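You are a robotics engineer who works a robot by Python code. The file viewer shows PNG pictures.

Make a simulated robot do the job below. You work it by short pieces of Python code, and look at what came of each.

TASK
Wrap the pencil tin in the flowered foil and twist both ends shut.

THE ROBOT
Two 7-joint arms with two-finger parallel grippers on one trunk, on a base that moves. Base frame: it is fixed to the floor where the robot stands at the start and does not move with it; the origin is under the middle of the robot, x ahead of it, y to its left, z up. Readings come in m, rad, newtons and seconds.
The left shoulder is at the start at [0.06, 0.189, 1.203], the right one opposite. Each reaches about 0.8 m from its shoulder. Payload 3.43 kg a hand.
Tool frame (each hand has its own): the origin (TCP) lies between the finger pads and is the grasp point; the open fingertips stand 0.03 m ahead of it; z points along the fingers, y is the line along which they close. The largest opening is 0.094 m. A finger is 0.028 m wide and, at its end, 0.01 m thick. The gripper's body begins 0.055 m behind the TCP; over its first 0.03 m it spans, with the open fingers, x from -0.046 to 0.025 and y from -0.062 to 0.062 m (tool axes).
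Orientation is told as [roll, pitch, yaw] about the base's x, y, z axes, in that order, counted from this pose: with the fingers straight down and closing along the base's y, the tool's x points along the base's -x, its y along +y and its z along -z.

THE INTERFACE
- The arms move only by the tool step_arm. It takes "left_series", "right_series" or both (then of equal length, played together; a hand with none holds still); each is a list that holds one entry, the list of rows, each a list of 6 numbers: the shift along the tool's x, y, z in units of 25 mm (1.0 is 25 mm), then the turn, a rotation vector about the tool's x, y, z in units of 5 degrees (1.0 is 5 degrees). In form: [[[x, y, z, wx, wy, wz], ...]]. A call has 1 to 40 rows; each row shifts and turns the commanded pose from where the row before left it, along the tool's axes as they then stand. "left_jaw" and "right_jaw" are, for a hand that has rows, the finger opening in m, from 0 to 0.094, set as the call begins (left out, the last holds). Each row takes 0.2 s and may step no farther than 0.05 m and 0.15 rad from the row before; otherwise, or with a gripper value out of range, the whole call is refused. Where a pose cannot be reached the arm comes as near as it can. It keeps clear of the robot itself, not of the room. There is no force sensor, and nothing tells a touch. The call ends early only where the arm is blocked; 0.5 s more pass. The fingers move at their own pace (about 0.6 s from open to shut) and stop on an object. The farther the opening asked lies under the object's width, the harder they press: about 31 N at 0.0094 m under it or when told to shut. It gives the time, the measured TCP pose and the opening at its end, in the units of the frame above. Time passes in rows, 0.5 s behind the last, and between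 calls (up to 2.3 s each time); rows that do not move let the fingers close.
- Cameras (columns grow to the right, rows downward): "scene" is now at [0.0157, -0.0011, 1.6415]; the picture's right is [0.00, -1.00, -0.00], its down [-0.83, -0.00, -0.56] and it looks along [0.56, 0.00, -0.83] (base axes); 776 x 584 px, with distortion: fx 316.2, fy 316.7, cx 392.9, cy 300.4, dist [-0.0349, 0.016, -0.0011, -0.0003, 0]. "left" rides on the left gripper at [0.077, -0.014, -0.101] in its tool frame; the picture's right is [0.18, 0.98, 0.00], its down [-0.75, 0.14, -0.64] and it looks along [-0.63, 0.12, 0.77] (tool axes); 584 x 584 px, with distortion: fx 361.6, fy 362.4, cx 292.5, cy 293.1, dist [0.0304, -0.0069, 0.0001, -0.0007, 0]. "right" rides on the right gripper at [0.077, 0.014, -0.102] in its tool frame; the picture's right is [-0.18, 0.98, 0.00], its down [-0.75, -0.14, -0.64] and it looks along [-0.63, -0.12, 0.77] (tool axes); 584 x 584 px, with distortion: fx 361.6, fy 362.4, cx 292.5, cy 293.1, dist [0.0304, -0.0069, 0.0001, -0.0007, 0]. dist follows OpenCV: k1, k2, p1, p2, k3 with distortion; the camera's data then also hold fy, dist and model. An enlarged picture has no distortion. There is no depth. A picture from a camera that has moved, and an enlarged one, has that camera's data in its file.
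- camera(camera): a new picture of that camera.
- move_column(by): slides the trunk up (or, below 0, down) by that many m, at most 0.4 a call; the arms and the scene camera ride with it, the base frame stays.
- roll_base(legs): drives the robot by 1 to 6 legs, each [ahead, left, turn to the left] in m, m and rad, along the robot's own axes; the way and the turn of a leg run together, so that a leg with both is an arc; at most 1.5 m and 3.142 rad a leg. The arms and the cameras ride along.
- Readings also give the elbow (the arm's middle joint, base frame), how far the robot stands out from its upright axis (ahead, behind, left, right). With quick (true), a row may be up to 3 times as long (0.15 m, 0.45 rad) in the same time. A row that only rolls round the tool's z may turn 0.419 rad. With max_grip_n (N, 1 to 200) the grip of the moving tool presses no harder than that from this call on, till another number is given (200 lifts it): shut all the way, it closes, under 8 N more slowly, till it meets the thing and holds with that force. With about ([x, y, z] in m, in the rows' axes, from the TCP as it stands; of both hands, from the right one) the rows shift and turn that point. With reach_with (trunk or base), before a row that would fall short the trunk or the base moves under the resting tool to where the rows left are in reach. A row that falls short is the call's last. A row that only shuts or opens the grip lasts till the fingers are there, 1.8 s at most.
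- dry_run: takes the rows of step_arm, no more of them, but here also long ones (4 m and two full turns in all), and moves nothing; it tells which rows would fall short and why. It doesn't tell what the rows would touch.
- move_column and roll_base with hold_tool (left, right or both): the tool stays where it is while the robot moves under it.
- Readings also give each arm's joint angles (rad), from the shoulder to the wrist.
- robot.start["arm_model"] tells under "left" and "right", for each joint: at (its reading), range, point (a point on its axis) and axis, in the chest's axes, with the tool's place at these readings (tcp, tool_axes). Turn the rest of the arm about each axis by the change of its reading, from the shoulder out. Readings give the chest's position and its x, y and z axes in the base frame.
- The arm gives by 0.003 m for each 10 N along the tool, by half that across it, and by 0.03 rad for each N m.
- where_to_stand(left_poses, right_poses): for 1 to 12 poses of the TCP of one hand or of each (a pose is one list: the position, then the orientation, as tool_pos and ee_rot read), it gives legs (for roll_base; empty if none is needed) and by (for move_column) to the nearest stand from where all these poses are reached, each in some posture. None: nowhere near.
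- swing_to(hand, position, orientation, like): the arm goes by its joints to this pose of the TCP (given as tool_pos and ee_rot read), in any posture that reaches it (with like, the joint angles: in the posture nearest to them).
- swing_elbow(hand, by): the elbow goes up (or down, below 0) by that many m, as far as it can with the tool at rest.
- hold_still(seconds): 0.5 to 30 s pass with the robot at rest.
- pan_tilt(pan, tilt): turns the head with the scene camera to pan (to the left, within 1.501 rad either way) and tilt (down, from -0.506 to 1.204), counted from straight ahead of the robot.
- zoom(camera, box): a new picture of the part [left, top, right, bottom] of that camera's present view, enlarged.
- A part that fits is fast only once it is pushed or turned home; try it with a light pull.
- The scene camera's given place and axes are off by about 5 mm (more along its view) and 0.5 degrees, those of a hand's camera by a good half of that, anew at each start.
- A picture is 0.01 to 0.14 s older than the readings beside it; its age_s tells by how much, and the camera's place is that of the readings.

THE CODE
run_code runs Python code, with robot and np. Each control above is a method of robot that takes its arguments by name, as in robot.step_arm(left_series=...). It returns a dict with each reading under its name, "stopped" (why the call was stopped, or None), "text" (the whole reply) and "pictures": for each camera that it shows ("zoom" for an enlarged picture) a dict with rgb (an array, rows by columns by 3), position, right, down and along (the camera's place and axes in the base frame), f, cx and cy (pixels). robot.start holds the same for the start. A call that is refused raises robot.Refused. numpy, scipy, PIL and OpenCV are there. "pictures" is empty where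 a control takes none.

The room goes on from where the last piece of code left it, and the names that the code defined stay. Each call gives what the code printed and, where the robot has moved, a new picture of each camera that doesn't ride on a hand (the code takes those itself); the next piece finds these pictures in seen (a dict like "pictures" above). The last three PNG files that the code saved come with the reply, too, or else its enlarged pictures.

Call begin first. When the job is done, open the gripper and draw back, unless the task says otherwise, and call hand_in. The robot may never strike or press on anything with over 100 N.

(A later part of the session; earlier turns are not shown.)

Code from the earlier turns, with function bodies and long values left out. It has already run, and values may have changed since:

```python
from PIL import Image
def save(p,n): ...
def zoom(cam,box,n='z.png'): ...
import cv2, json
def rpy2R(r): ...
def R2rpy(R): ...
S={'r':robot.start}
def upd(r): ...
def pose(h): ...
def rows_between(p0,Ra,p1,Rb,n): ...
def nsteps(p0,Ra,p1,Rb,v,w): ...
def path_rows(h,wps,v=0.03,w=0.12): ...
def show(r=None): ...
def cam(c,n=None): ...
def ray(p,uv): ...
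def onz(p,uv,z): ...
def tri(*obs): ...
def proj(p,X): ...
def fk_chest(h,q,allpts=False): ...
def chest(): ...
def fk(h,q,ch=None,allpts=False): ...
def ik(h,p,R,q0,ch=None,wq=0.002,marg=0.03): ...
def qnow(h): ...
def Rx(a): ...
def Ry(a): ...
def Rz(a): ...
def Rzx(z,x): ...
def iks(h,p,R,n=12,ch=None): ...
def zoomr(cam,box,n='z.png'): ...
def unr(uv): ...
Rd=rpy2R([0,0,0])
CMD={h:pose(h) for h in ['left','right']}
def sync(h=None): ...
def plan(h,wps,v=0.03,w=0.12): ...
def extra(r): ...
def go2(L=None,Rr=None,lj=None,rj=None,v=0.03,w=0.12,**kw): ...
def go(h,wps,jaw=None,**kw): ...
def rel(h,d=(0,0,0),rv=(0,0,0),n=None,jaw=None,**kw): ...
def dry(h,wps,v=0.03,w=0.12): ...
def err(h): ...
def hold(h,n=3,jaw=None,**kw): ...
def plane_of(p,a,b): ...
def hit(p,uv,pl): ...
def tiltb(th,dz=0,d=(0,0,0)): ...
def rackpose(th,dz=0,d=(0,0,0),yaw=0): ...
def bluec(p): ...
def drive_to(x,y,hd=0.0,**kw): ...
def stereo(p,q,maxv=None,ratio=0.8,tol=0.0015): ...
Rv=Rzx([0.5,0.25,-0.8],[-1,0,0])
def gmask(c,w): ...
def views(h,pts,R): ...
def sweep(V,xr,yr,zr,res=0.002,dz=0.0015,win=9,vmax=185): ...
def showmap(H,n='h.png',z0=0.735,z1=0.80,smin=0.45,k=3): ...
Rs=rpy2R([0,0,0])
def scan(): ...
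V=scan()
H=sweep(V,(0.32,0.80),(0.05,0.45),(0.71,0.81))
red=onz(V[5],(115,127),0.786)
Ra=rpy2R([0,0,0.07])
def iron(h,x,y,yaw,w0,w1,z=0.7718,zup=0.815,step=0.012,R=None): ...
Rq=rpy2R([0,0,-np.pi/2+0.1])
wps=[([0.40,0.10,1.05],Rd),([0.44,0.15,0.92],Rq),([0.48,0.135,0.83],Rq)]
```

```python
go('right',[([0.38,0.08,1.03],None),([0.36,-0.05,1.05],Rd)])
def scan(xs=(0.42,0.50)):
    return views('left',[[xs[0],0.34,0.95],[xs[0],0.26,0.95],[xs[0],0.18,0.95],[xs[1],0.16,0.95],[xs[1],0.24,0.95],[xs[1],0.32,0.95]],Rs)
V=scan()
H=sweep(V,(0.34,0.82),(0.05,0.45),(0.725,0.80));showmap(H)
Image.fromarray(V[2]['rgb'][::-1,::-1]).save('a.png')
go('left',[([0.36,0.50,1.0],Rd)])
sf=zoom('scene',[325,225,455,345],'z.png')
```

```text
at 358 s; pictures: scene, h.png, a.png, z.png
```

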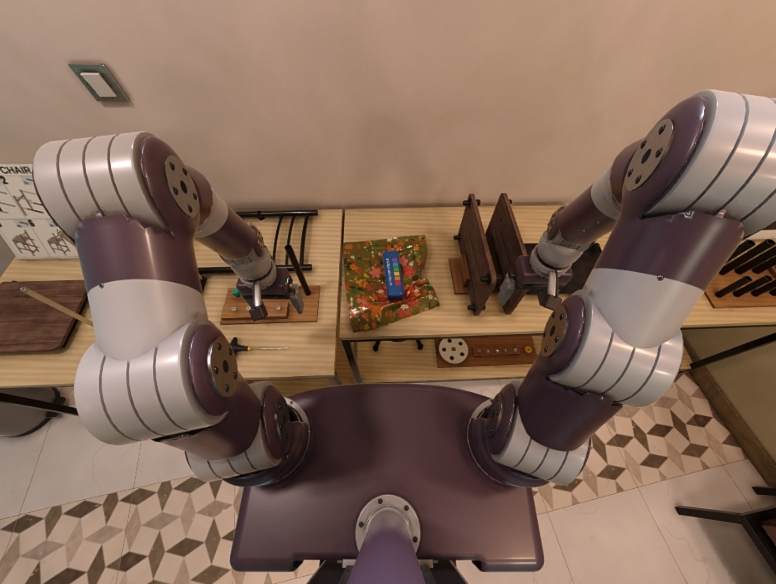

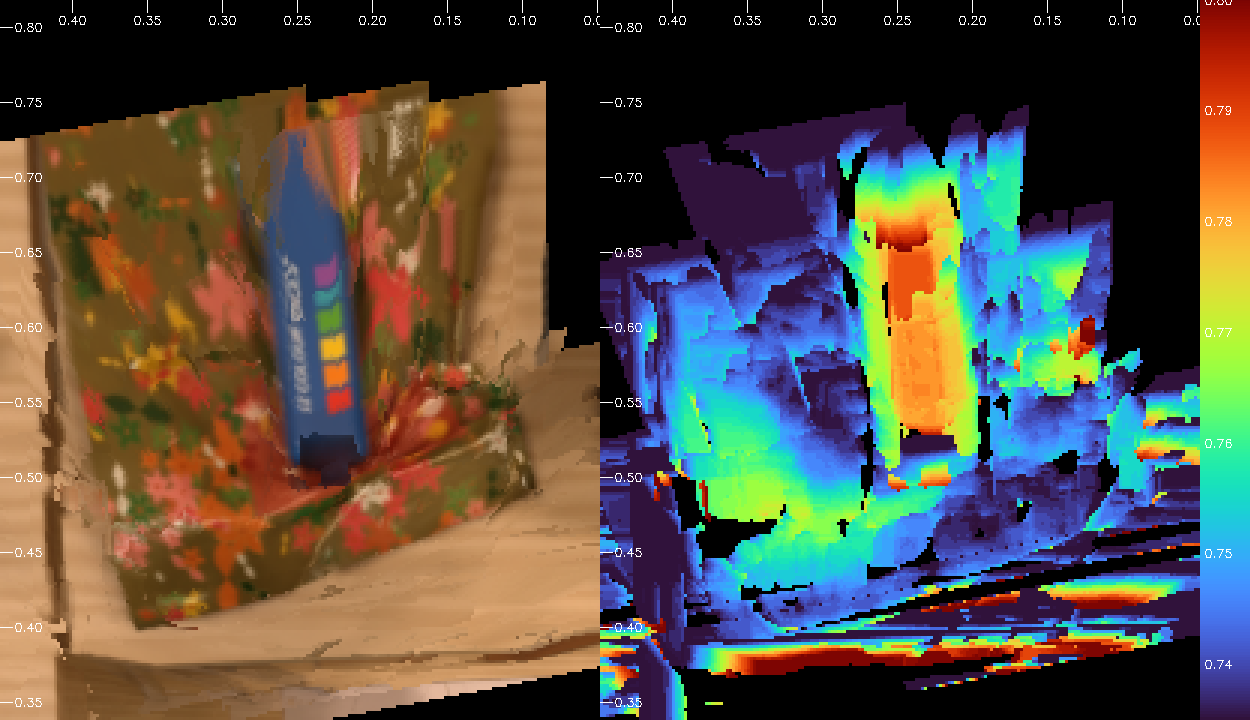

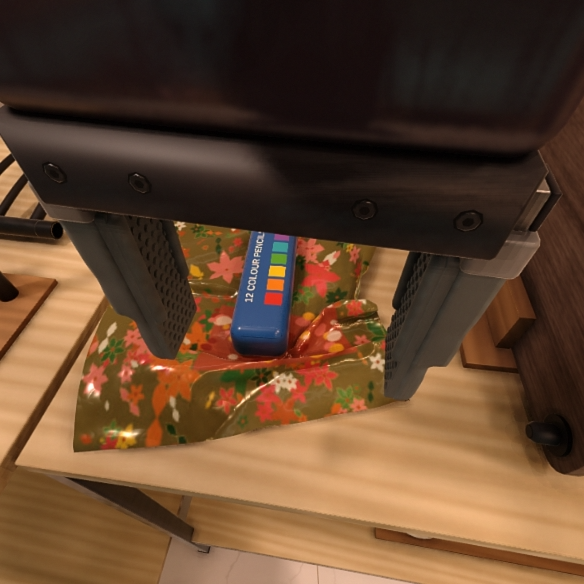

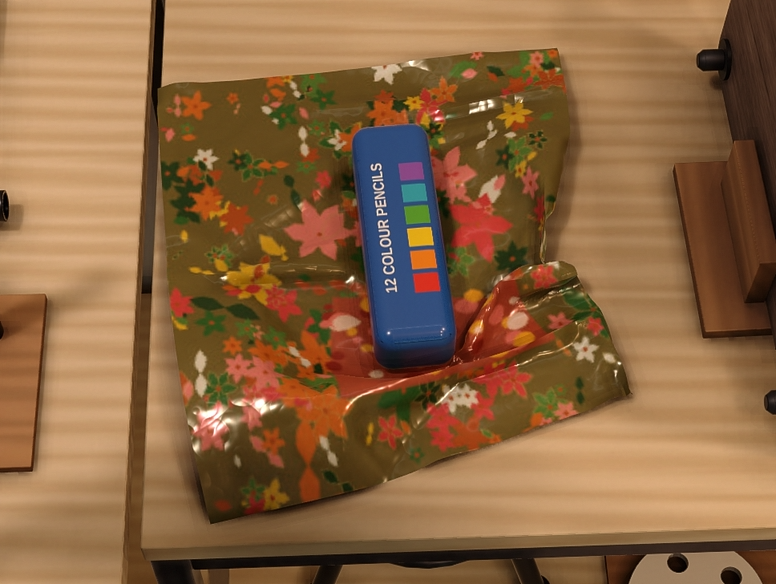

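```python
a=onz(V[2],(583-272,583-298),0.786);b=onz(V[2],(583-281,583-246),0.786);print(a,b)
SB=np.array([-0.011,-0.012,0])
a=onz(sf,(427,282),0.786)+SB;b=onz(sf,(410,170),0.786)+SB;print(a,b)
ty=np.arctan2(*(b-a)[[1,0]]);tc=(a+b)/2+Rz(ty)@np.array([0,0.0135,0]);print(tc,ty)
Rh=Rz(ty)@Ry(-0.22)@Rz(-np.pi)@Rd
Rm=Rz(-1.5)@Rd
g=tc+Rz(ty)@np.array([0.012,0,0])
wps=[([0.45,0.36,0.98],Rm),([0.54,0.26,0.90],Rh),([g[0],g[1],0.85],Rh),([g[0],g[1],0.787],Rh)]
if dry('left',wps):
    go('left',wps[:3],jaw=0.075);print(err('left'));sync('left');show()
    pa=cam('left','a.png')
```

```text
[0.549  0.2233 0.786 ] [0.6198 0.2293 0.786 ]
[0.5487 0.2154 0.786 ] [0.6398 0.2264 0.786 ]
[0.5927 0.2343 0.786 ] 0.12092081923190276
left 32 every row is in reach
(array([-0.0008,  0.0003,  0.0002]), array([0.0007, 0.0021, 0.0019]))
t 365.2 stopped None
  left [0.6038, 0.236, 0.8502] [-0.001, 0.218, -3.019] w 0.0751 q [-0.386, 1.307, 0.243, 0.771, -0.183, 0.632, -2.498]
  right [0.3588, -0.0516, 1.0482] [0.001, 0.002, 0.001] w 0.0797 q [0.344, 0.387, 0.031, 2.241, 0.002, 0.48, -0.344]
at 365 s; pictures: scene, a.png
```

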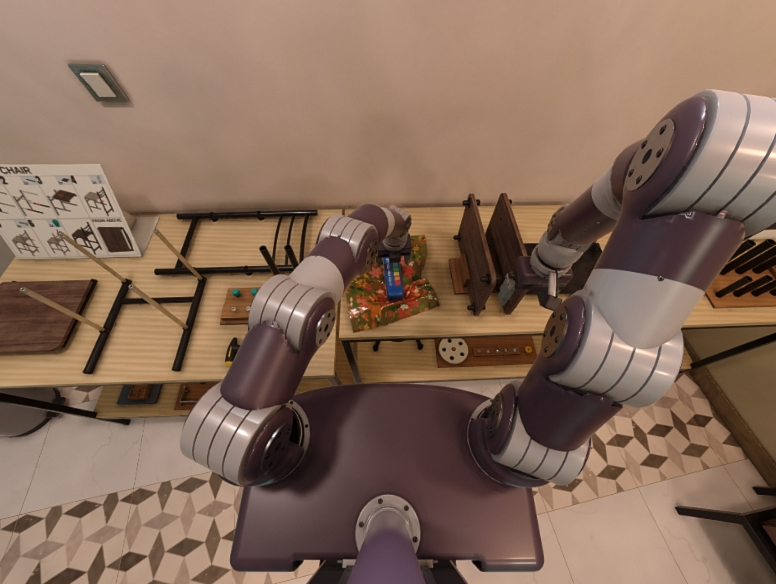

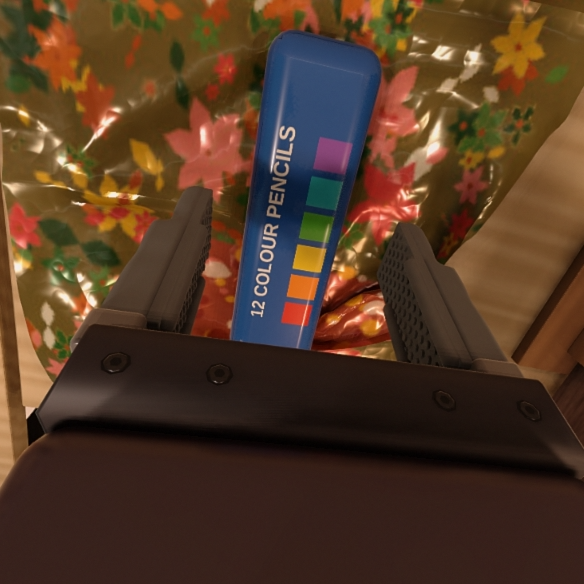

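```python
print(onz(pa,(296,313),0.786),onz(pa,(334,154),0.786))
go('left',[([g[0],g[1]+0.001,0.787],Rh)],v=0.015)
hold('left',5,0.04);print(S['r']['left_gripper_width'],err('left'))
rel('left',(0,0,-0.003),n=2);print(err('left'))
Rw=rpy2R([0,-0.3,0.0])
wps=[([0.38,0.08,1.0],Rd),([0.44,0.12,0.88],Rw),([0.495,0.118,0.80],Rw)]
if dry('right',wps):
    go('right',wps,jaw=0.0);print(err('right'))
    pb=cam('right','b.png');Image.fromarray(pb['rgb'][::-1,::-1]).save('b.png')
    sf=zoom('scene',[325,225,455,345],'z.png')
```

```text
[0.5556 0.2162 0.786 ] [0.6429 0.2252 0.786 ]
0.0541 (array([0.0009, 0.001 , 0.0011]), array([0.0024, 0.0043, 0.0023]))
!! stopped in row 2 (left hand): the arm was blocked; the commanded pose is now the measured one ['stopped in row 2 (left hand): the arm was blocked; the commanded pose is now the measured one']
(array([0., 0., 0.]), array([0., 0., 0.]))
right 14 every row is in reach
(array([-0.0018, -0.001 , -0.0004]), array([ 0.0029,  0.002 , -0.0001]))
at 373 s; pictures: scene, b.png, z.png
```

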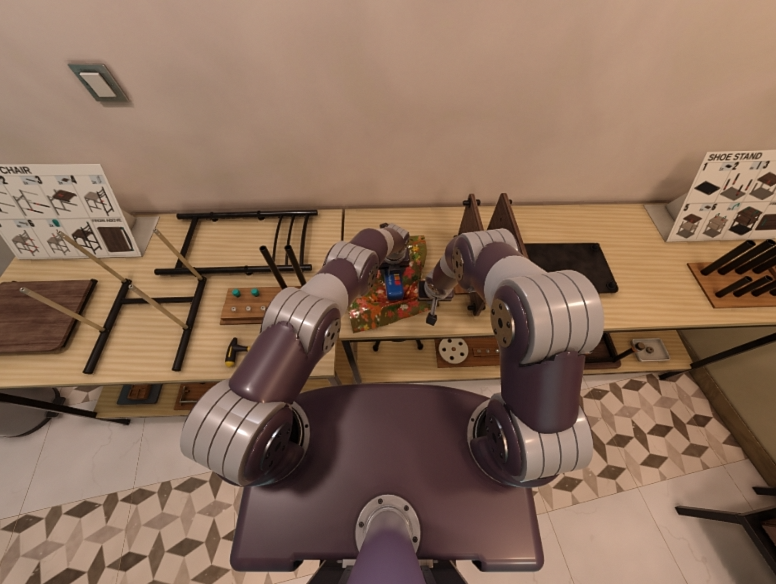

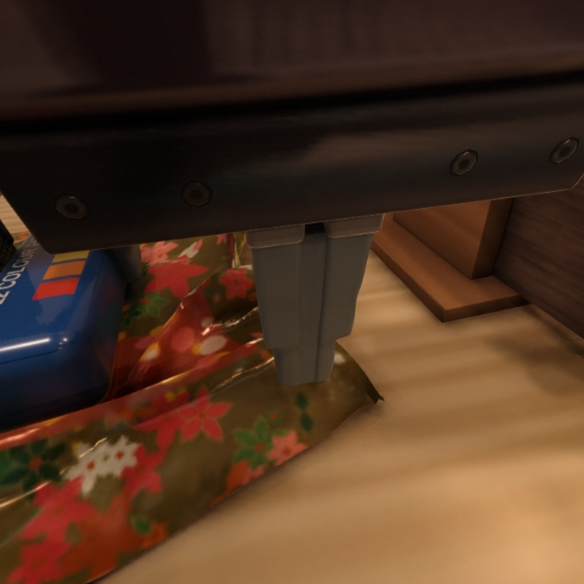

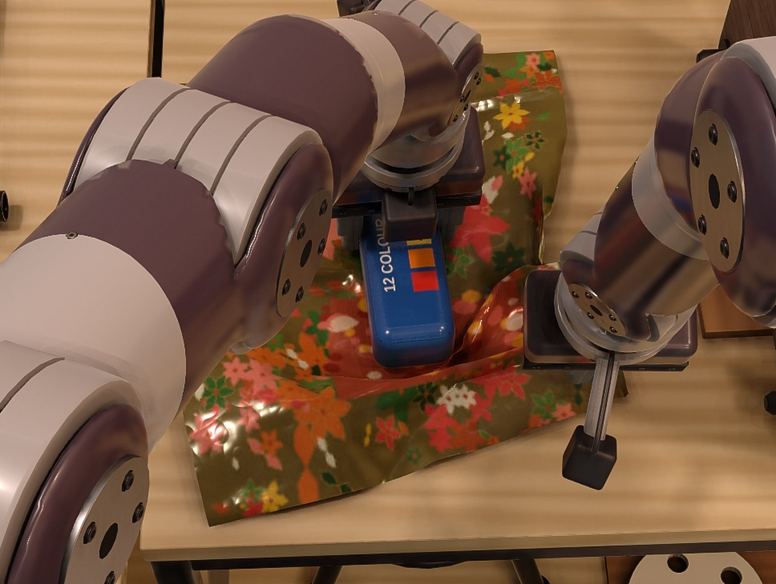

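```python
show()
rel('left',(0,0,-0.0022),n=1);print(err('left'))
go('right',[([0.497,0.118,0.778],Rw,4)])
go('right',[([0.497,0.118,0.7712],Rw,1)]);print(err('right'))
ims=[cam('right','b.png')['rgb']]
for p in [[0.477,0.113],[0.457,0.107],[0.437,0.102]]:
    go('right',[(p+[0.7712],Rw,5)]);print(err('right'),err('left')[0]);ims.append(cam('right','b.png')['rgb'])
def grid(ims,n='ab.png',flip=True,crop=400):
    ims=[i[:crop][::-1,::-1] if flip else i[:crop] for i in ims]
    while len(ims)%2: ims.append(ims[0]*0)
    Image.fromarray(np.vstack([np.hstack(ims[i:i+2]) for i in range(0,len(ims),2)])).save(n)
grid(ims)
sf=zoom('scene',[325,225,455,345],'z.png')
```

```text
t 372.5 stopped None
  left [0.6057, 0.2377, 0.7877] [0.001, 0.226, -3.02] w 0.0543 q [-0.384, 1.567, 0.152, 0.583, -0.182, 0.648, -2.503]
  right [0.4932, 0.117, 0.7996] [0.003, -0.298, -0.001] w 0.0 q [-0.169, 0.724, 1.166, 0.892, -0.672, 0.08, 0.836]
(array([-0.001 , -0.0001,  0.0009]), array([-0.0019, -0.0002, -0.0004]))
(array([-0.0003,  0.0012,  0.0023]), array([ 0.0019, -0.004 , -0.0014]))
(array([ 0.0009, -0.0001,  0.0028]), array([ 0.0029, -0.006 , -0.0031])) [-0.0005 -0.0009  0.0024]
(array([0.0012, 0.0005, 0.0026]), array([ 0.0029, -0.006 , -0.0031])) [-0.0005 -0.0009  0.0025]
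(array([0.0004, 0.    , 0.003 ]), array([ 0.0028, -0.006 , -0.0051])) [-0.0004 -0.001   0.0025]
at 380 s; pictures: scene, b.png, ab.png, z.png
```

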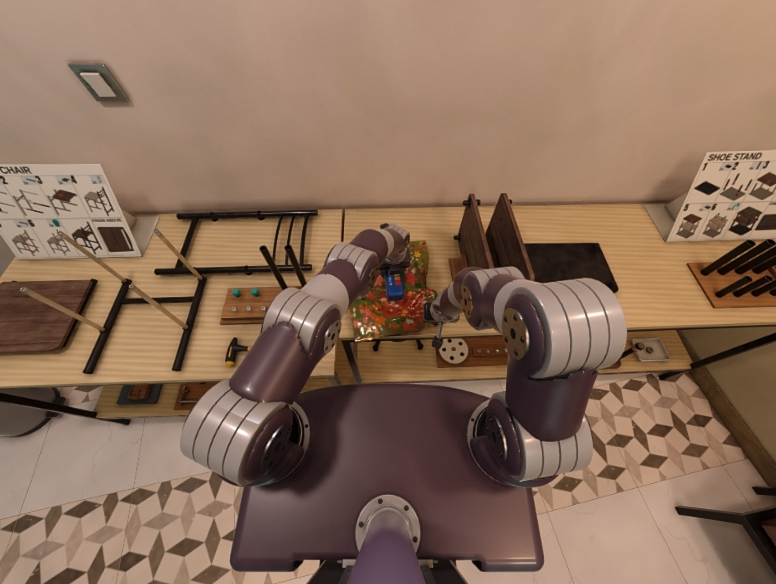

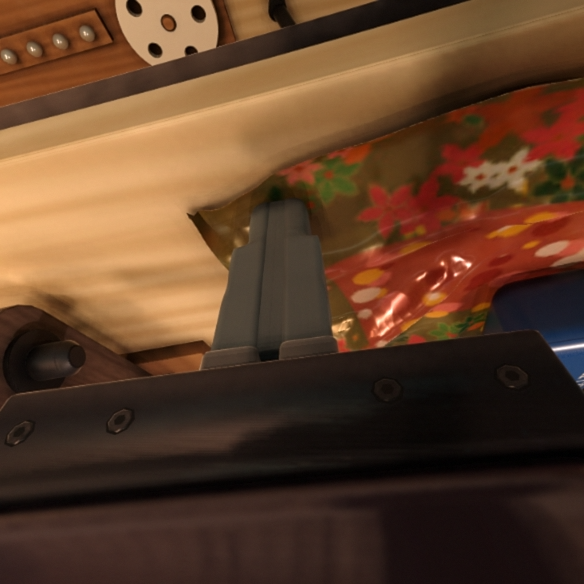

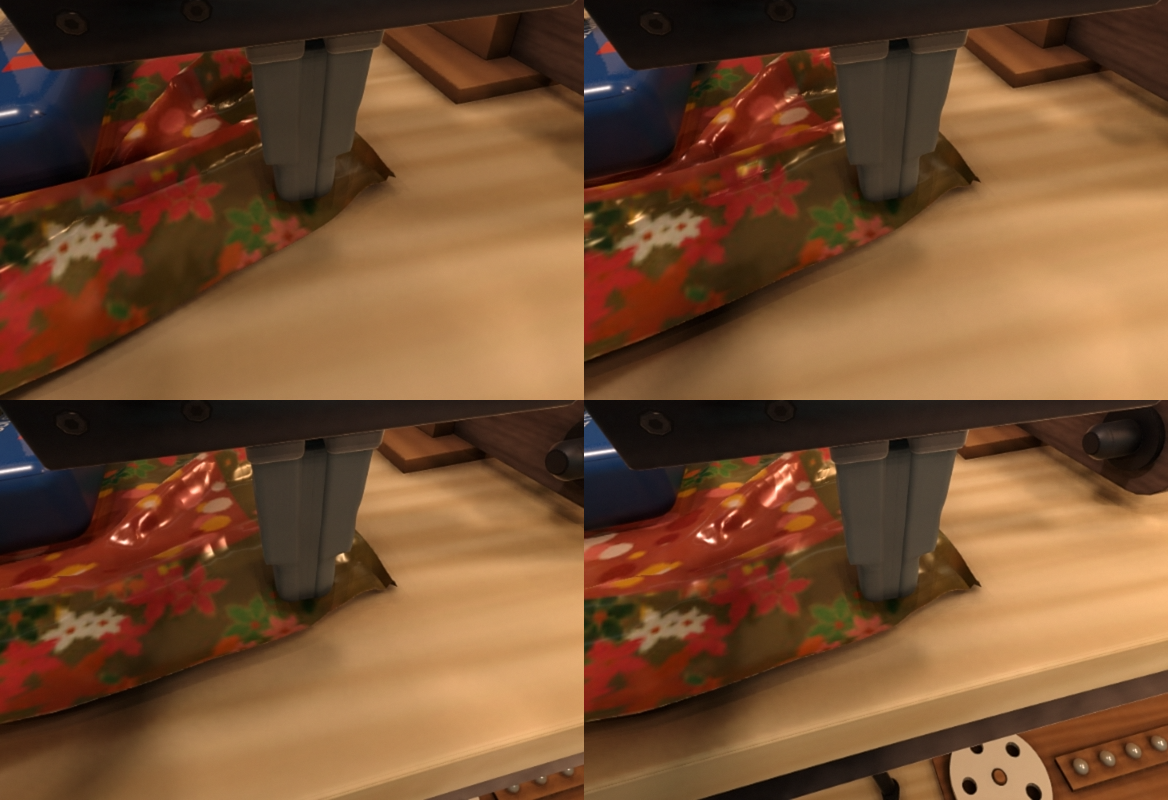

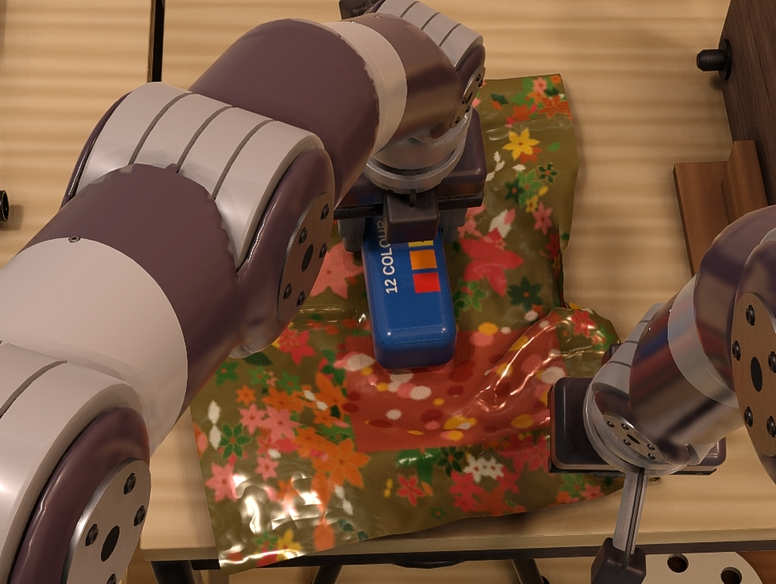

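```python
rel('right',(0,0,0.04),n=4)
go('right',[([0.38,0.08,0.98],Rd),([0.36,-0.05,1.05],Rd)])
rel('left',(0,0,0.006),n=2)
rel('left',(-0.018,-0.002,0),n=4)
rel('left',(0,0,-0.0035),n=2)
hold('left',4,0.08)
rel('left',(0,0,0.07),n=4)
go('left',[([0.48,0.34,0.96],Rm),([0.38,0.48,1.0],Rd)])
sf=zoom('scene',[310,215,470,355],'z.png')
```

```text
at 397 s; pictures: scene, z.png
```

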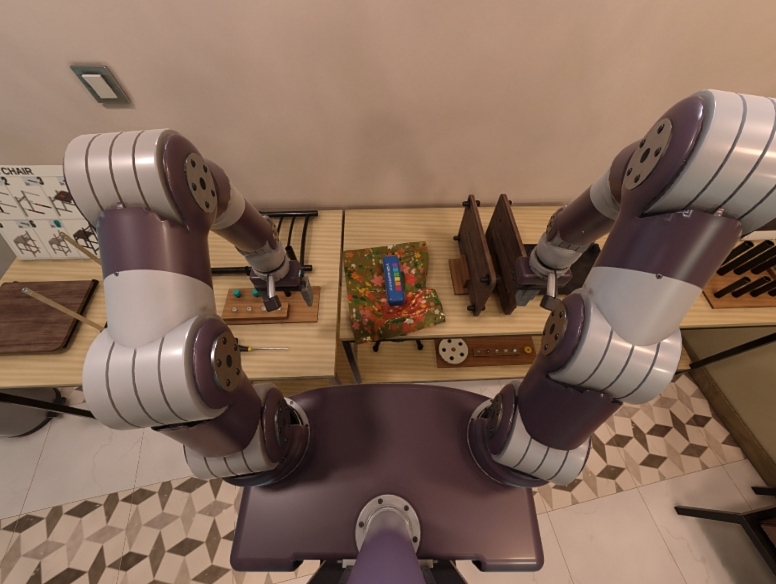

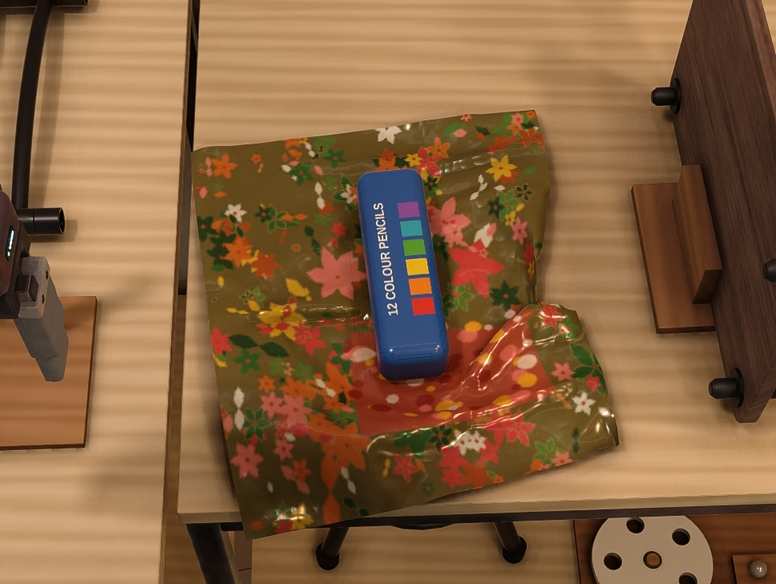

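```python
Cn={n:onz(sf,uv,0.744)+SB for n,uv in dict(fl=(193,151),fr=(535,111),nl=(248,540),nr=(621,446)).items()};print(Cn)
a=onz(sf,(422,305),0.786)+SB;b=onz(sf,(408,209),0.786)+SB
ty=np.arctan2(*(b-a)[[1,0]]);tc=(a+b)/2+Rz(ty)@np.array([0,0.0135,0]);print(tc,ty)
print('wood',onz(sf,(97,297),0.75)+SB,onz(sf,(86,447),0.75)+SB,'rack',onz(sf,(632,185),0.75)+SB,onz(sf,(657,331),0.75)+SB,'bench edge',onz(sf,(180,514),0.74)+SB,onz(sf,(700,497),0.74)+SB)
for th in np.arange(0,-1.8,-0.2):
    print(round(th,1),{n:np.round((Rz(th)@(c-tc)+tc)[:2],3).tolist() for n,c in Cn.items()})
```

```text
{'fl': array([0.7128, 0.4098, 0.744 ]), 'fr': array([0.7575, 0.1141, 0.744 ]), 'nl': array([0.357 , 0.3415, 0.744 ]), 'nr': array([0.4329, 0.0653, 0.744 ])}
[0.5748 0.2337 0.786 ] 0.11695524982405325
wood [0.5609 0.4734 0.75  ] [0.4285 0.4662 0.75  ] rack [0.6726 0.0374 0.75  ] [0.5301 0.03   0.75  ] bench edge [0.3789 0.3932 0.74  ] [0.3931 0.0094 0.74  ]
0.0 {'fl': [0.713, 0.41], 'fr': [0.758, 0.114], 'nl': [0.357, 0.342], 'nr': [0.433, 0.065]}
-0.2 {'fl': [0.745, 0.379], 'fr': [0.73, 0.08], 'nl': [0.383, 0.383], 'nr': [0.402, 0.097]}
-0.4 {'fl': [0.77, 0.342], 'fr': [0.697, 0.052], 'nl': [0.416, 0.418], 'nr': [0.379, 0.134]}
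-0.6 {'fl': [0.788, 0.301], 'fr': [0.658, 0.032], 'nl': [0.456, 0.446], 'nr': [0.363, 0.175]}
-0.8 {'fl': [0.797, 0.257], 'fr': [0.616, 0.019], 'nl': [0.5, 0.465], 'nr': [0.355, 0.218]}
-1.0 {'fl': [0.798, 0.213], 'fr': [0.573, 0.015], 'nl': [0.548, 0.475], 'nr': [0.356, 0.262]}
-1.2 {'fl': [0.789, 0.169], 'fr': [0.53, 0.02], 'nl': [0.596, 0.476], 'nr': [0.366, 0.305]}
-1.4 {'fl': [0.772, 0.128], 'fr': [0.488, 0.033], 'nl': [0.644, 0.467], 'nr': [0.385, 0.345]}
-1.6 {'fl': [0.747, 0.091], 'fr': [0.45, 0.055], 'nl': [0.689, 0.448], 'nr': [0.411, 0.38]}
at 397 s; pictures: none, as the robot has not moved
```

```python
go('right',[([0.33,-0.05,1.08],Rd)])
drive_to(0.0,0.13);drive_to(0.05,0.13)
TC0=tc.copy();TC0[2]=0.7706;G0=TC0+Rz(ty)@np.array([-0.02,0,0]);RA0=rpy2R([0,0,ty])
def sheetpose(th,d): return (TC0+Rz(th)@(G0-TC0)+np.array([d[0],d[1],0]),Rz(th)@RA0)
wps=[(G0+[0,0,0.07],RA0),(G0+[0,0,0.008],RA0,5),(G0,RA0,3)]
rot=[sheetpose(0,(0.035,0))+(7,),sheetpose(-0.4,(0.035,0))+(8,),sheetpose(-0.8,(0.035,0.003))+(8,)]
if dry('left',[(G0,RA0,10)]+[w[:2]+(4,) for w in rot]):
    go('left',wps,jaw=0.085);print(err('left'))
    go('left',rot[:2]);print(err('left'))
sf=zoom('scene',[260,215,460,365],'z.png')
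```

```text
[] [-0.004, 0.1277, 0.003]
[] [0.0529, 0.1367, -0.003]
left 22 every row is in reach
(array([-0.0003, -0.0006, -0.0001]), array([ 0.0015, -0.0039, -0.003 ]))
(array([-0.0002, -0.0011,  0.0006]), array([ 0.0004, -0.0022,  0.001 ]))
at 409 s; pictures: scene, z.png
```

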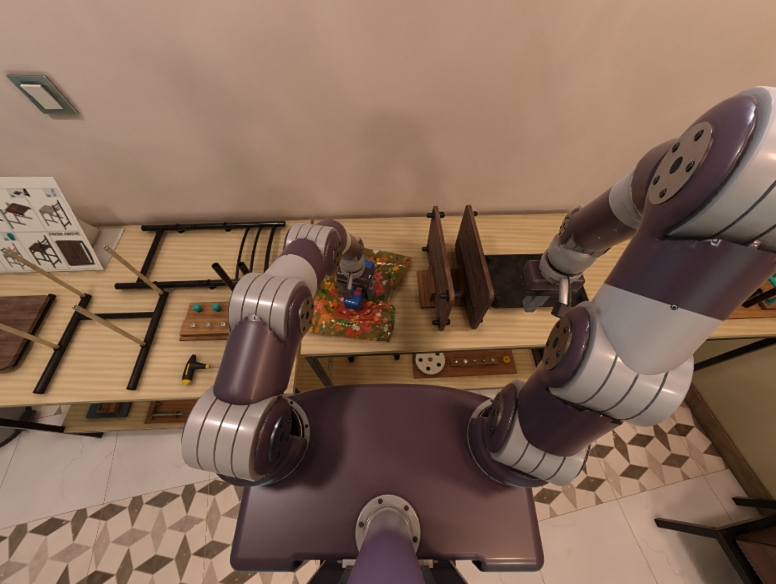

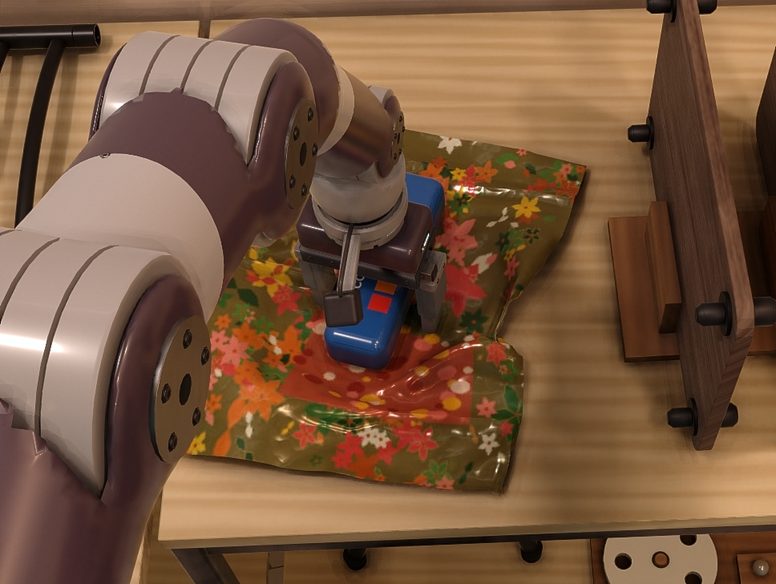

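```python
Rv=Rzx([0.25,0.5,-0.83],[-0.5,-0.85,0])
wps=[([0.34,0.10,1.03],Rd),([0.35,0.27,0.90],Rv)]
if dry('right',wps):
    go('right',wps,jaw=0.094)
ims=[cam('right','b.png')['rgb']]
for th in [-0.55,-0.7,-0.85]:
    go('left',[sheetpose(th,(0.035,0.002))+(4,)]);ims.append(cam('right','b.png')['rgb'])
grid(ims)
sf=zoom('scene',[260,215,460,365],'z.png')
```

```text
right 19 every row is in reach
at 417 s; pictures: scene, b.png, ab.png, z.png
```

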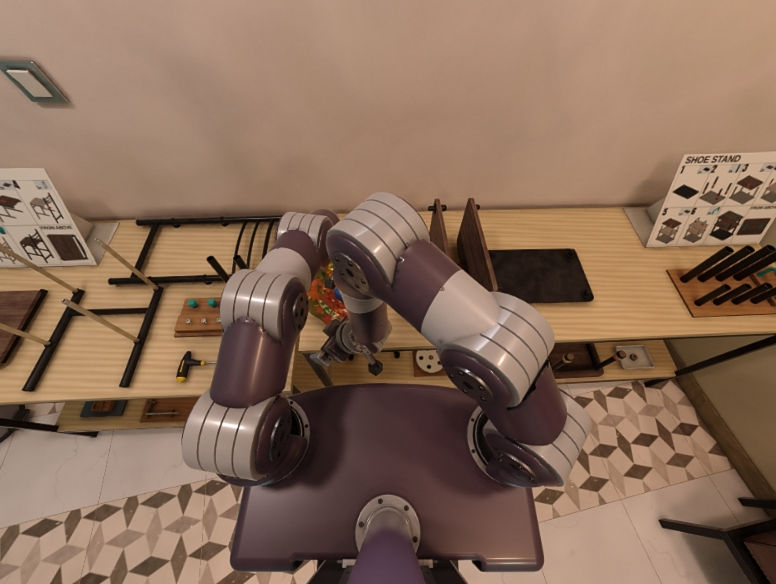

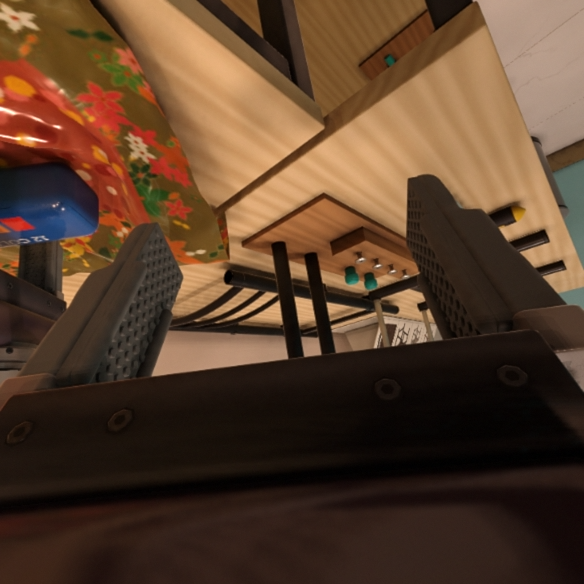

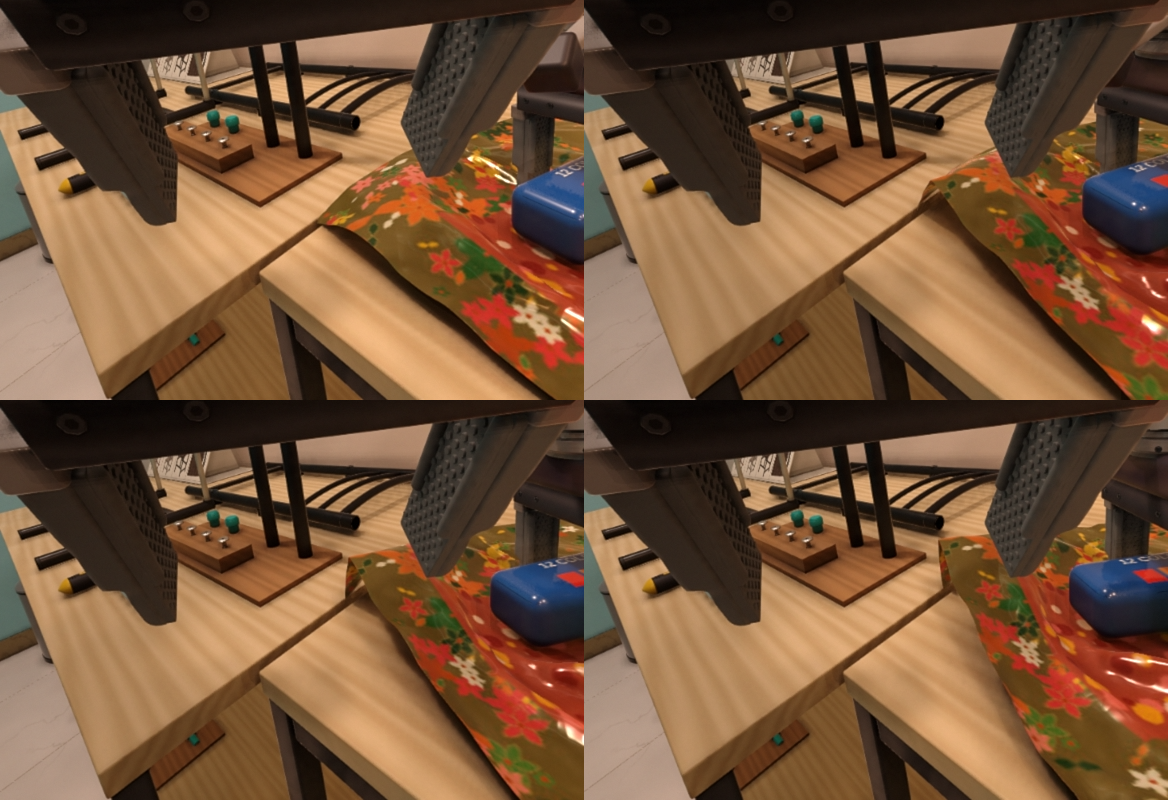

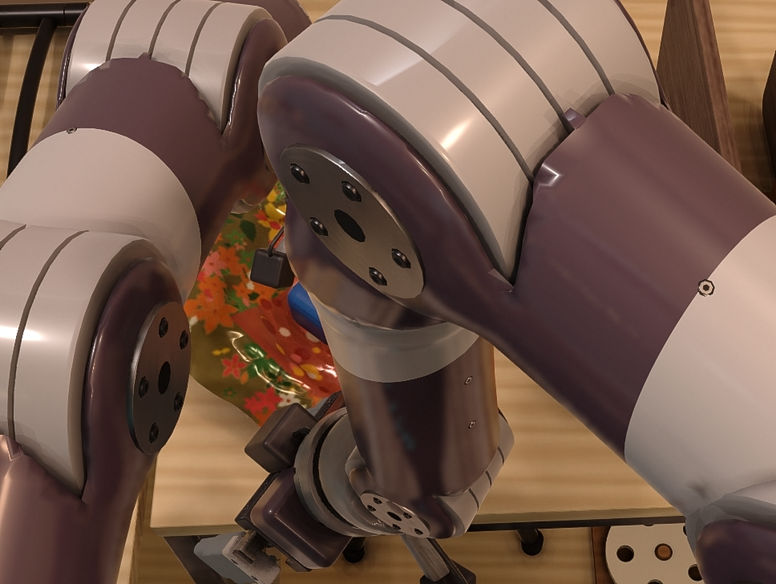

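```python
go('right',[([0.34,0.10,1.03],Rd),([0.33,-0.15,1.08],Rd)])
sf=zoom('scene',[260,215,460,365],'z1.png')
go('left',[sheetpose(-1.1,(0.035,-0.002))+(6,)])
sf=zoom('scene',[260,215,460,365],'z2.png')
```

```text
at 423 s; pictures: scene, z1.png, z2.png
```

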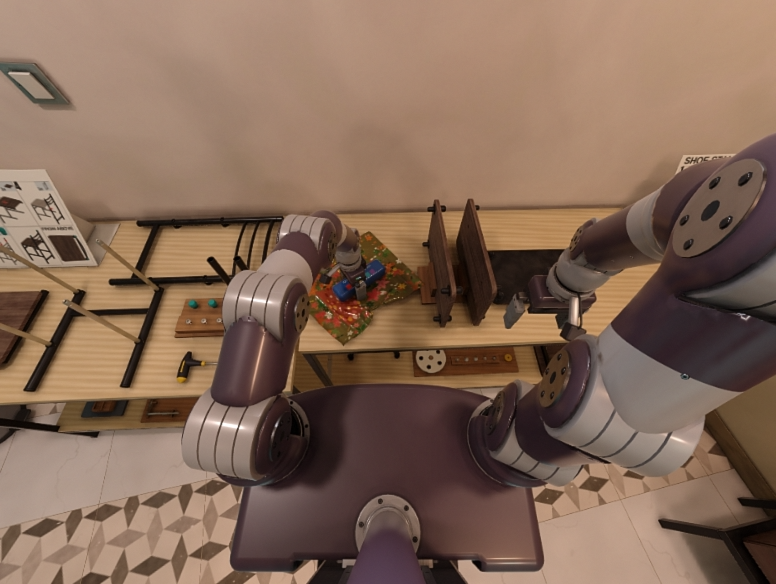

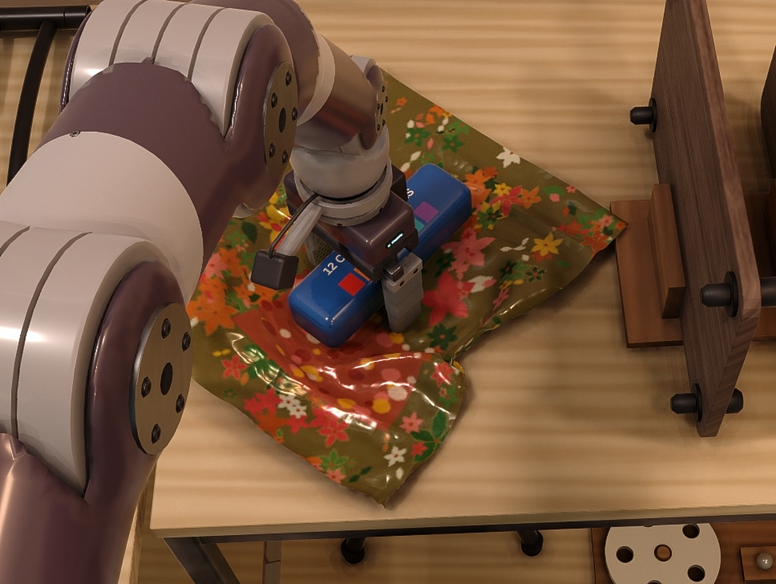

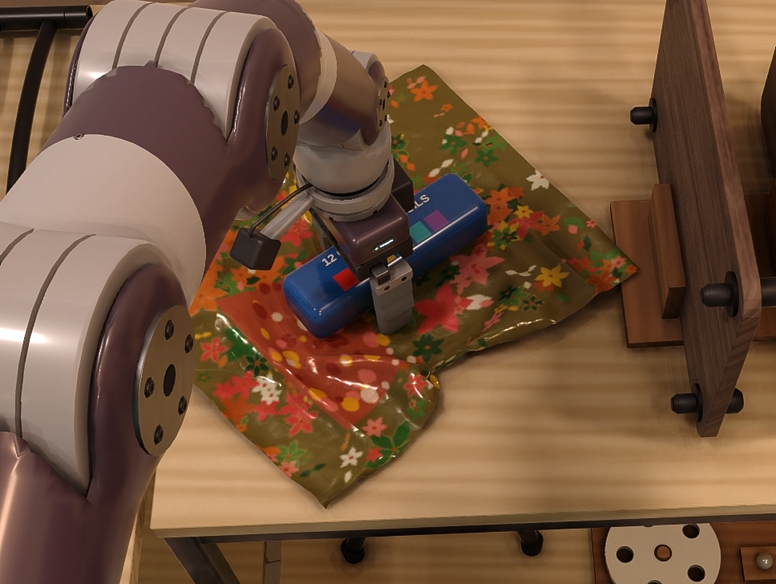

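```python
go('left',[sheetpose(-1.45,(0.025,-0.004))+(8,),sheetpose(-1.68,(0.0,-0.012))+(8,),sheetpose(-1.68,(-0.02,-0.014))+(4,)]);print(err('left'))
rel('left',(0,0,0.08),n=4)
go('left',[([0.44,0.36,1.0],Rz(-0.6)@Rd),([0.38,0.42,1.05],Rd)])
drive_to(0.0,0.13);drive_to(-0.005,0.23)
sf=zoom('scene',[310,215,480,355],'z.png')
```

```text
(array([-0.0016, -0.0006, -0.0003]), array([0.001, 0.   , 0.001]))
[] [0.0015, 0.1277, 0.004]
[] [-0.0066, 0.2311, -0.008]
at 435 s; pictures: scene, z.png
```

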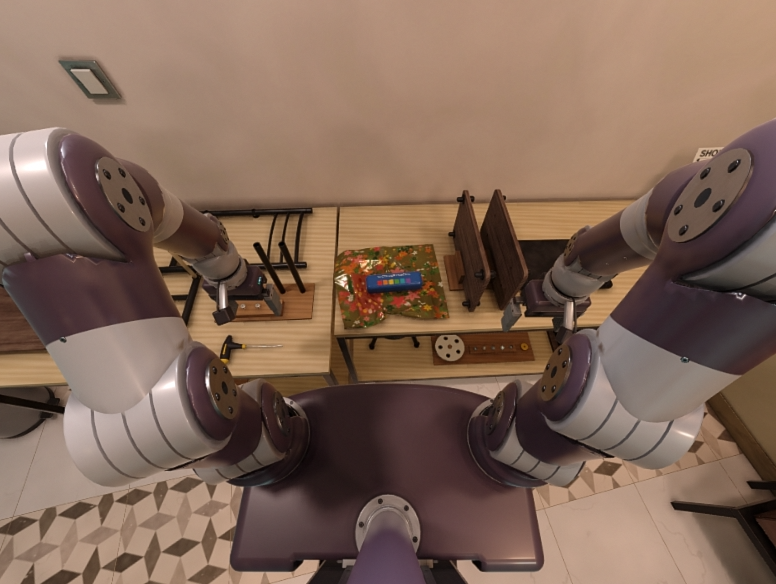

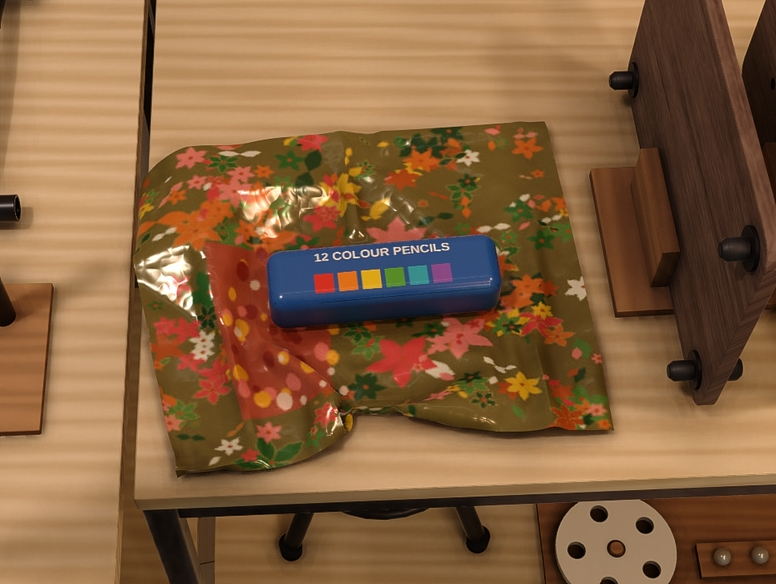

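```python
V=views('left',[[0.40,0.36,0.97],[0.40,0.27,0.96],[0.40,0.18,0.96],[0.40,0.11,0.96],[0.50,0.14,0.96],[0.50,0.23,0.96],[0.50,0.33,0.96]],Rs)
H=sweep(V,(0.34,0.76),(0.0,0.46),(0.728,0.80));showmap(H)
Image.fromarray(V[6]['rgb'][::-1,::-1]).save('a.png')
Image.fromarray(V[1]['rgb'][::-1,::-1]).save('b.png')
```

```text
at 445 s; pictures: scene, h.png, a.png, b.png
```

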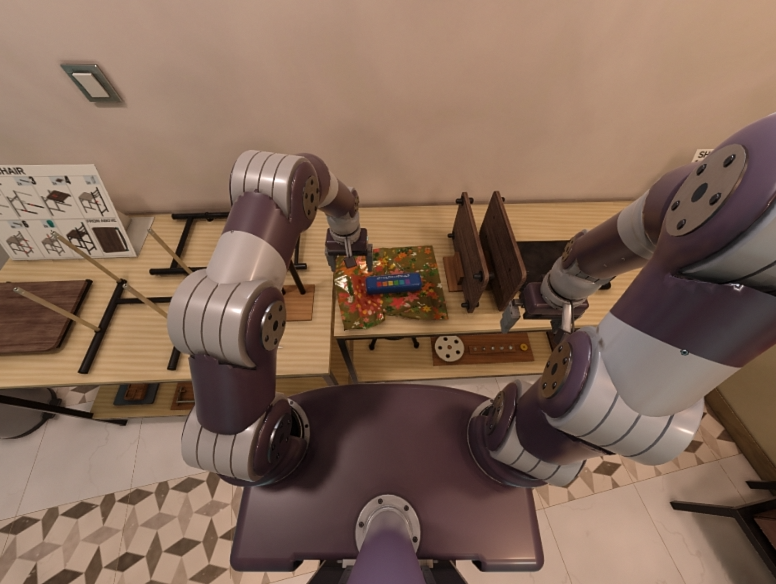

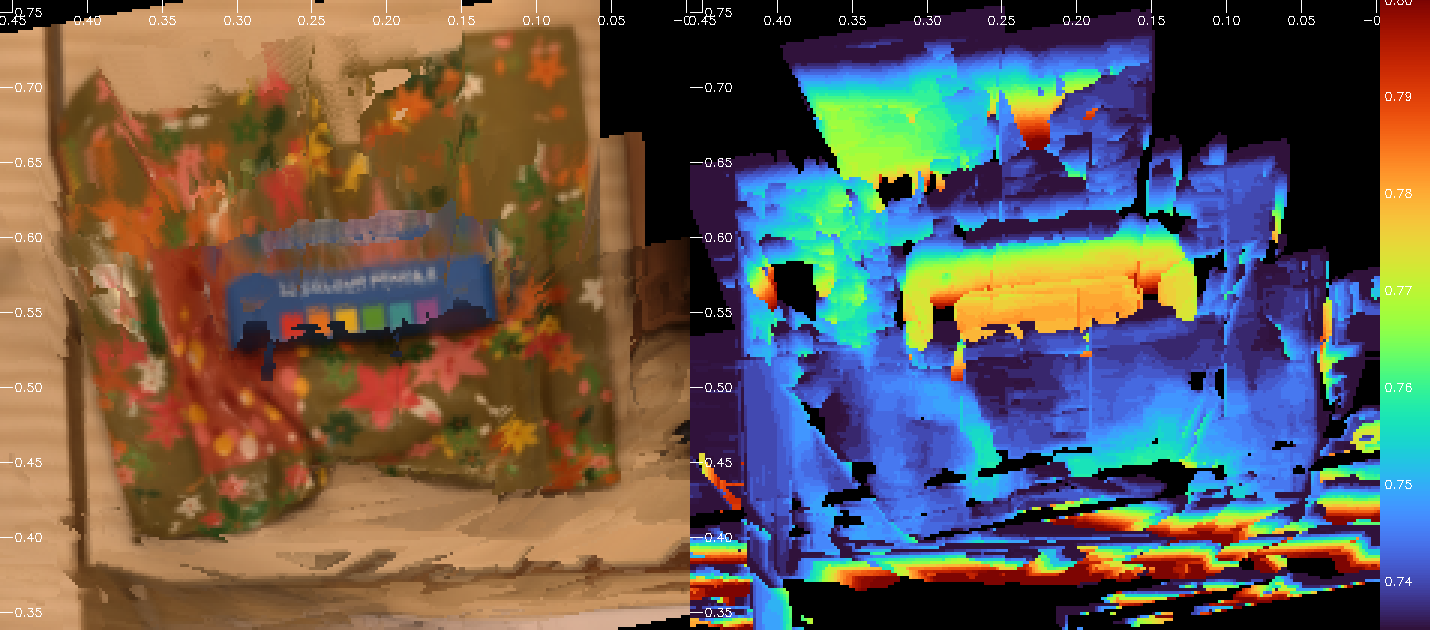

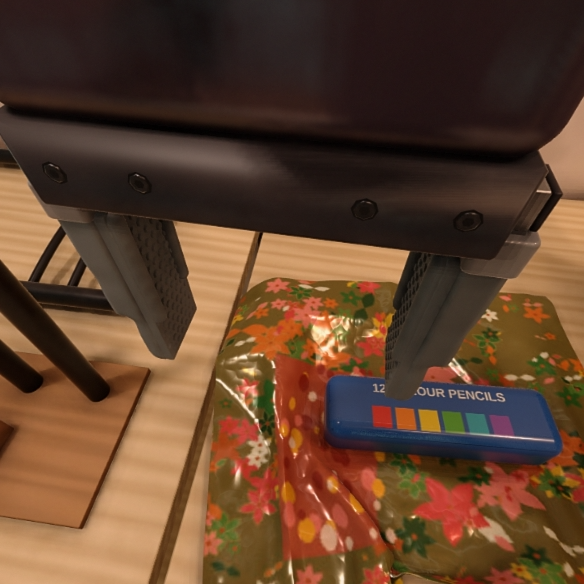

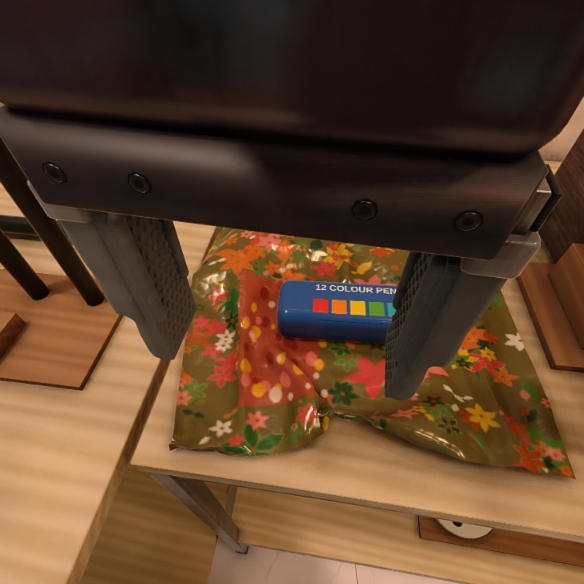

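```python
Rw=rpy2R([0,-0.3,0.0]);Rw2=rpy2R([0,-0.4,0.0])
Lw=[([0.45,0.335,0.88],Rw),([0.445,0.325,0.80],Rw)]
Rr=[([0.36,0.10,1.02],Rd),([0.43,0.12,0.88],Rw2),([0.475,0.115,0.80],Rw2)]
if dry('left',Lw) and dry('right',Rr):
    go('left',Lw,jaw=0.0);go('right',Rr,jaw=0.0);print(err('left'),err('right'));sync()
    go2([([0.445,0.325,0.778],Rw,4)],[([0.475,0.115,0.778],Rw2,4)])
    go2([([0.445,0.325,0.7725],Rw,1)],[([0.475,0.115,0.7725],Rw2,1)]);print(err('left'),err('right'))
    go2([([0.44,0.336,0.7725],Rw,8)],[([0.455,0.103,0.7725],Rw2,8)]);print(err('left'),err('right'))
    sf=zoom('scene',[310,215,480,355],'z.png')
    pa=cam('left','a.png');pb=cam('right','b.png');grid([pa['rgb'],pb['rgb']])
```

```text
left 7 every row is in reach
right 17 every row is in reach
(array([-0.0007, -0.001 , -0.0003]), array([ 0.0029, -0.003 , -0.0031])) (array([-0.0004, -0.0004, -0.0002]), array([-0.0009,  0.001 , -0.0014]))
(array([ 0.0021, -0.0013,  0.0004]), array([-0.0038, -0.002 , -0.0012])) (array([ 0.0016, -0.0013,  0.0021]), array([-0.0028,  0.    , -0.0042]))
(array([ 0.0012, -0.0008,  0.0009]), array([-0.0057, -0.002 , -0.0038])) (array([0.001 , 0.0012, 0.0015]), array([-0.   , -0.004, -0.003]))
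at 455 s; pictures: scene, a.png, b.png, ab.png
```

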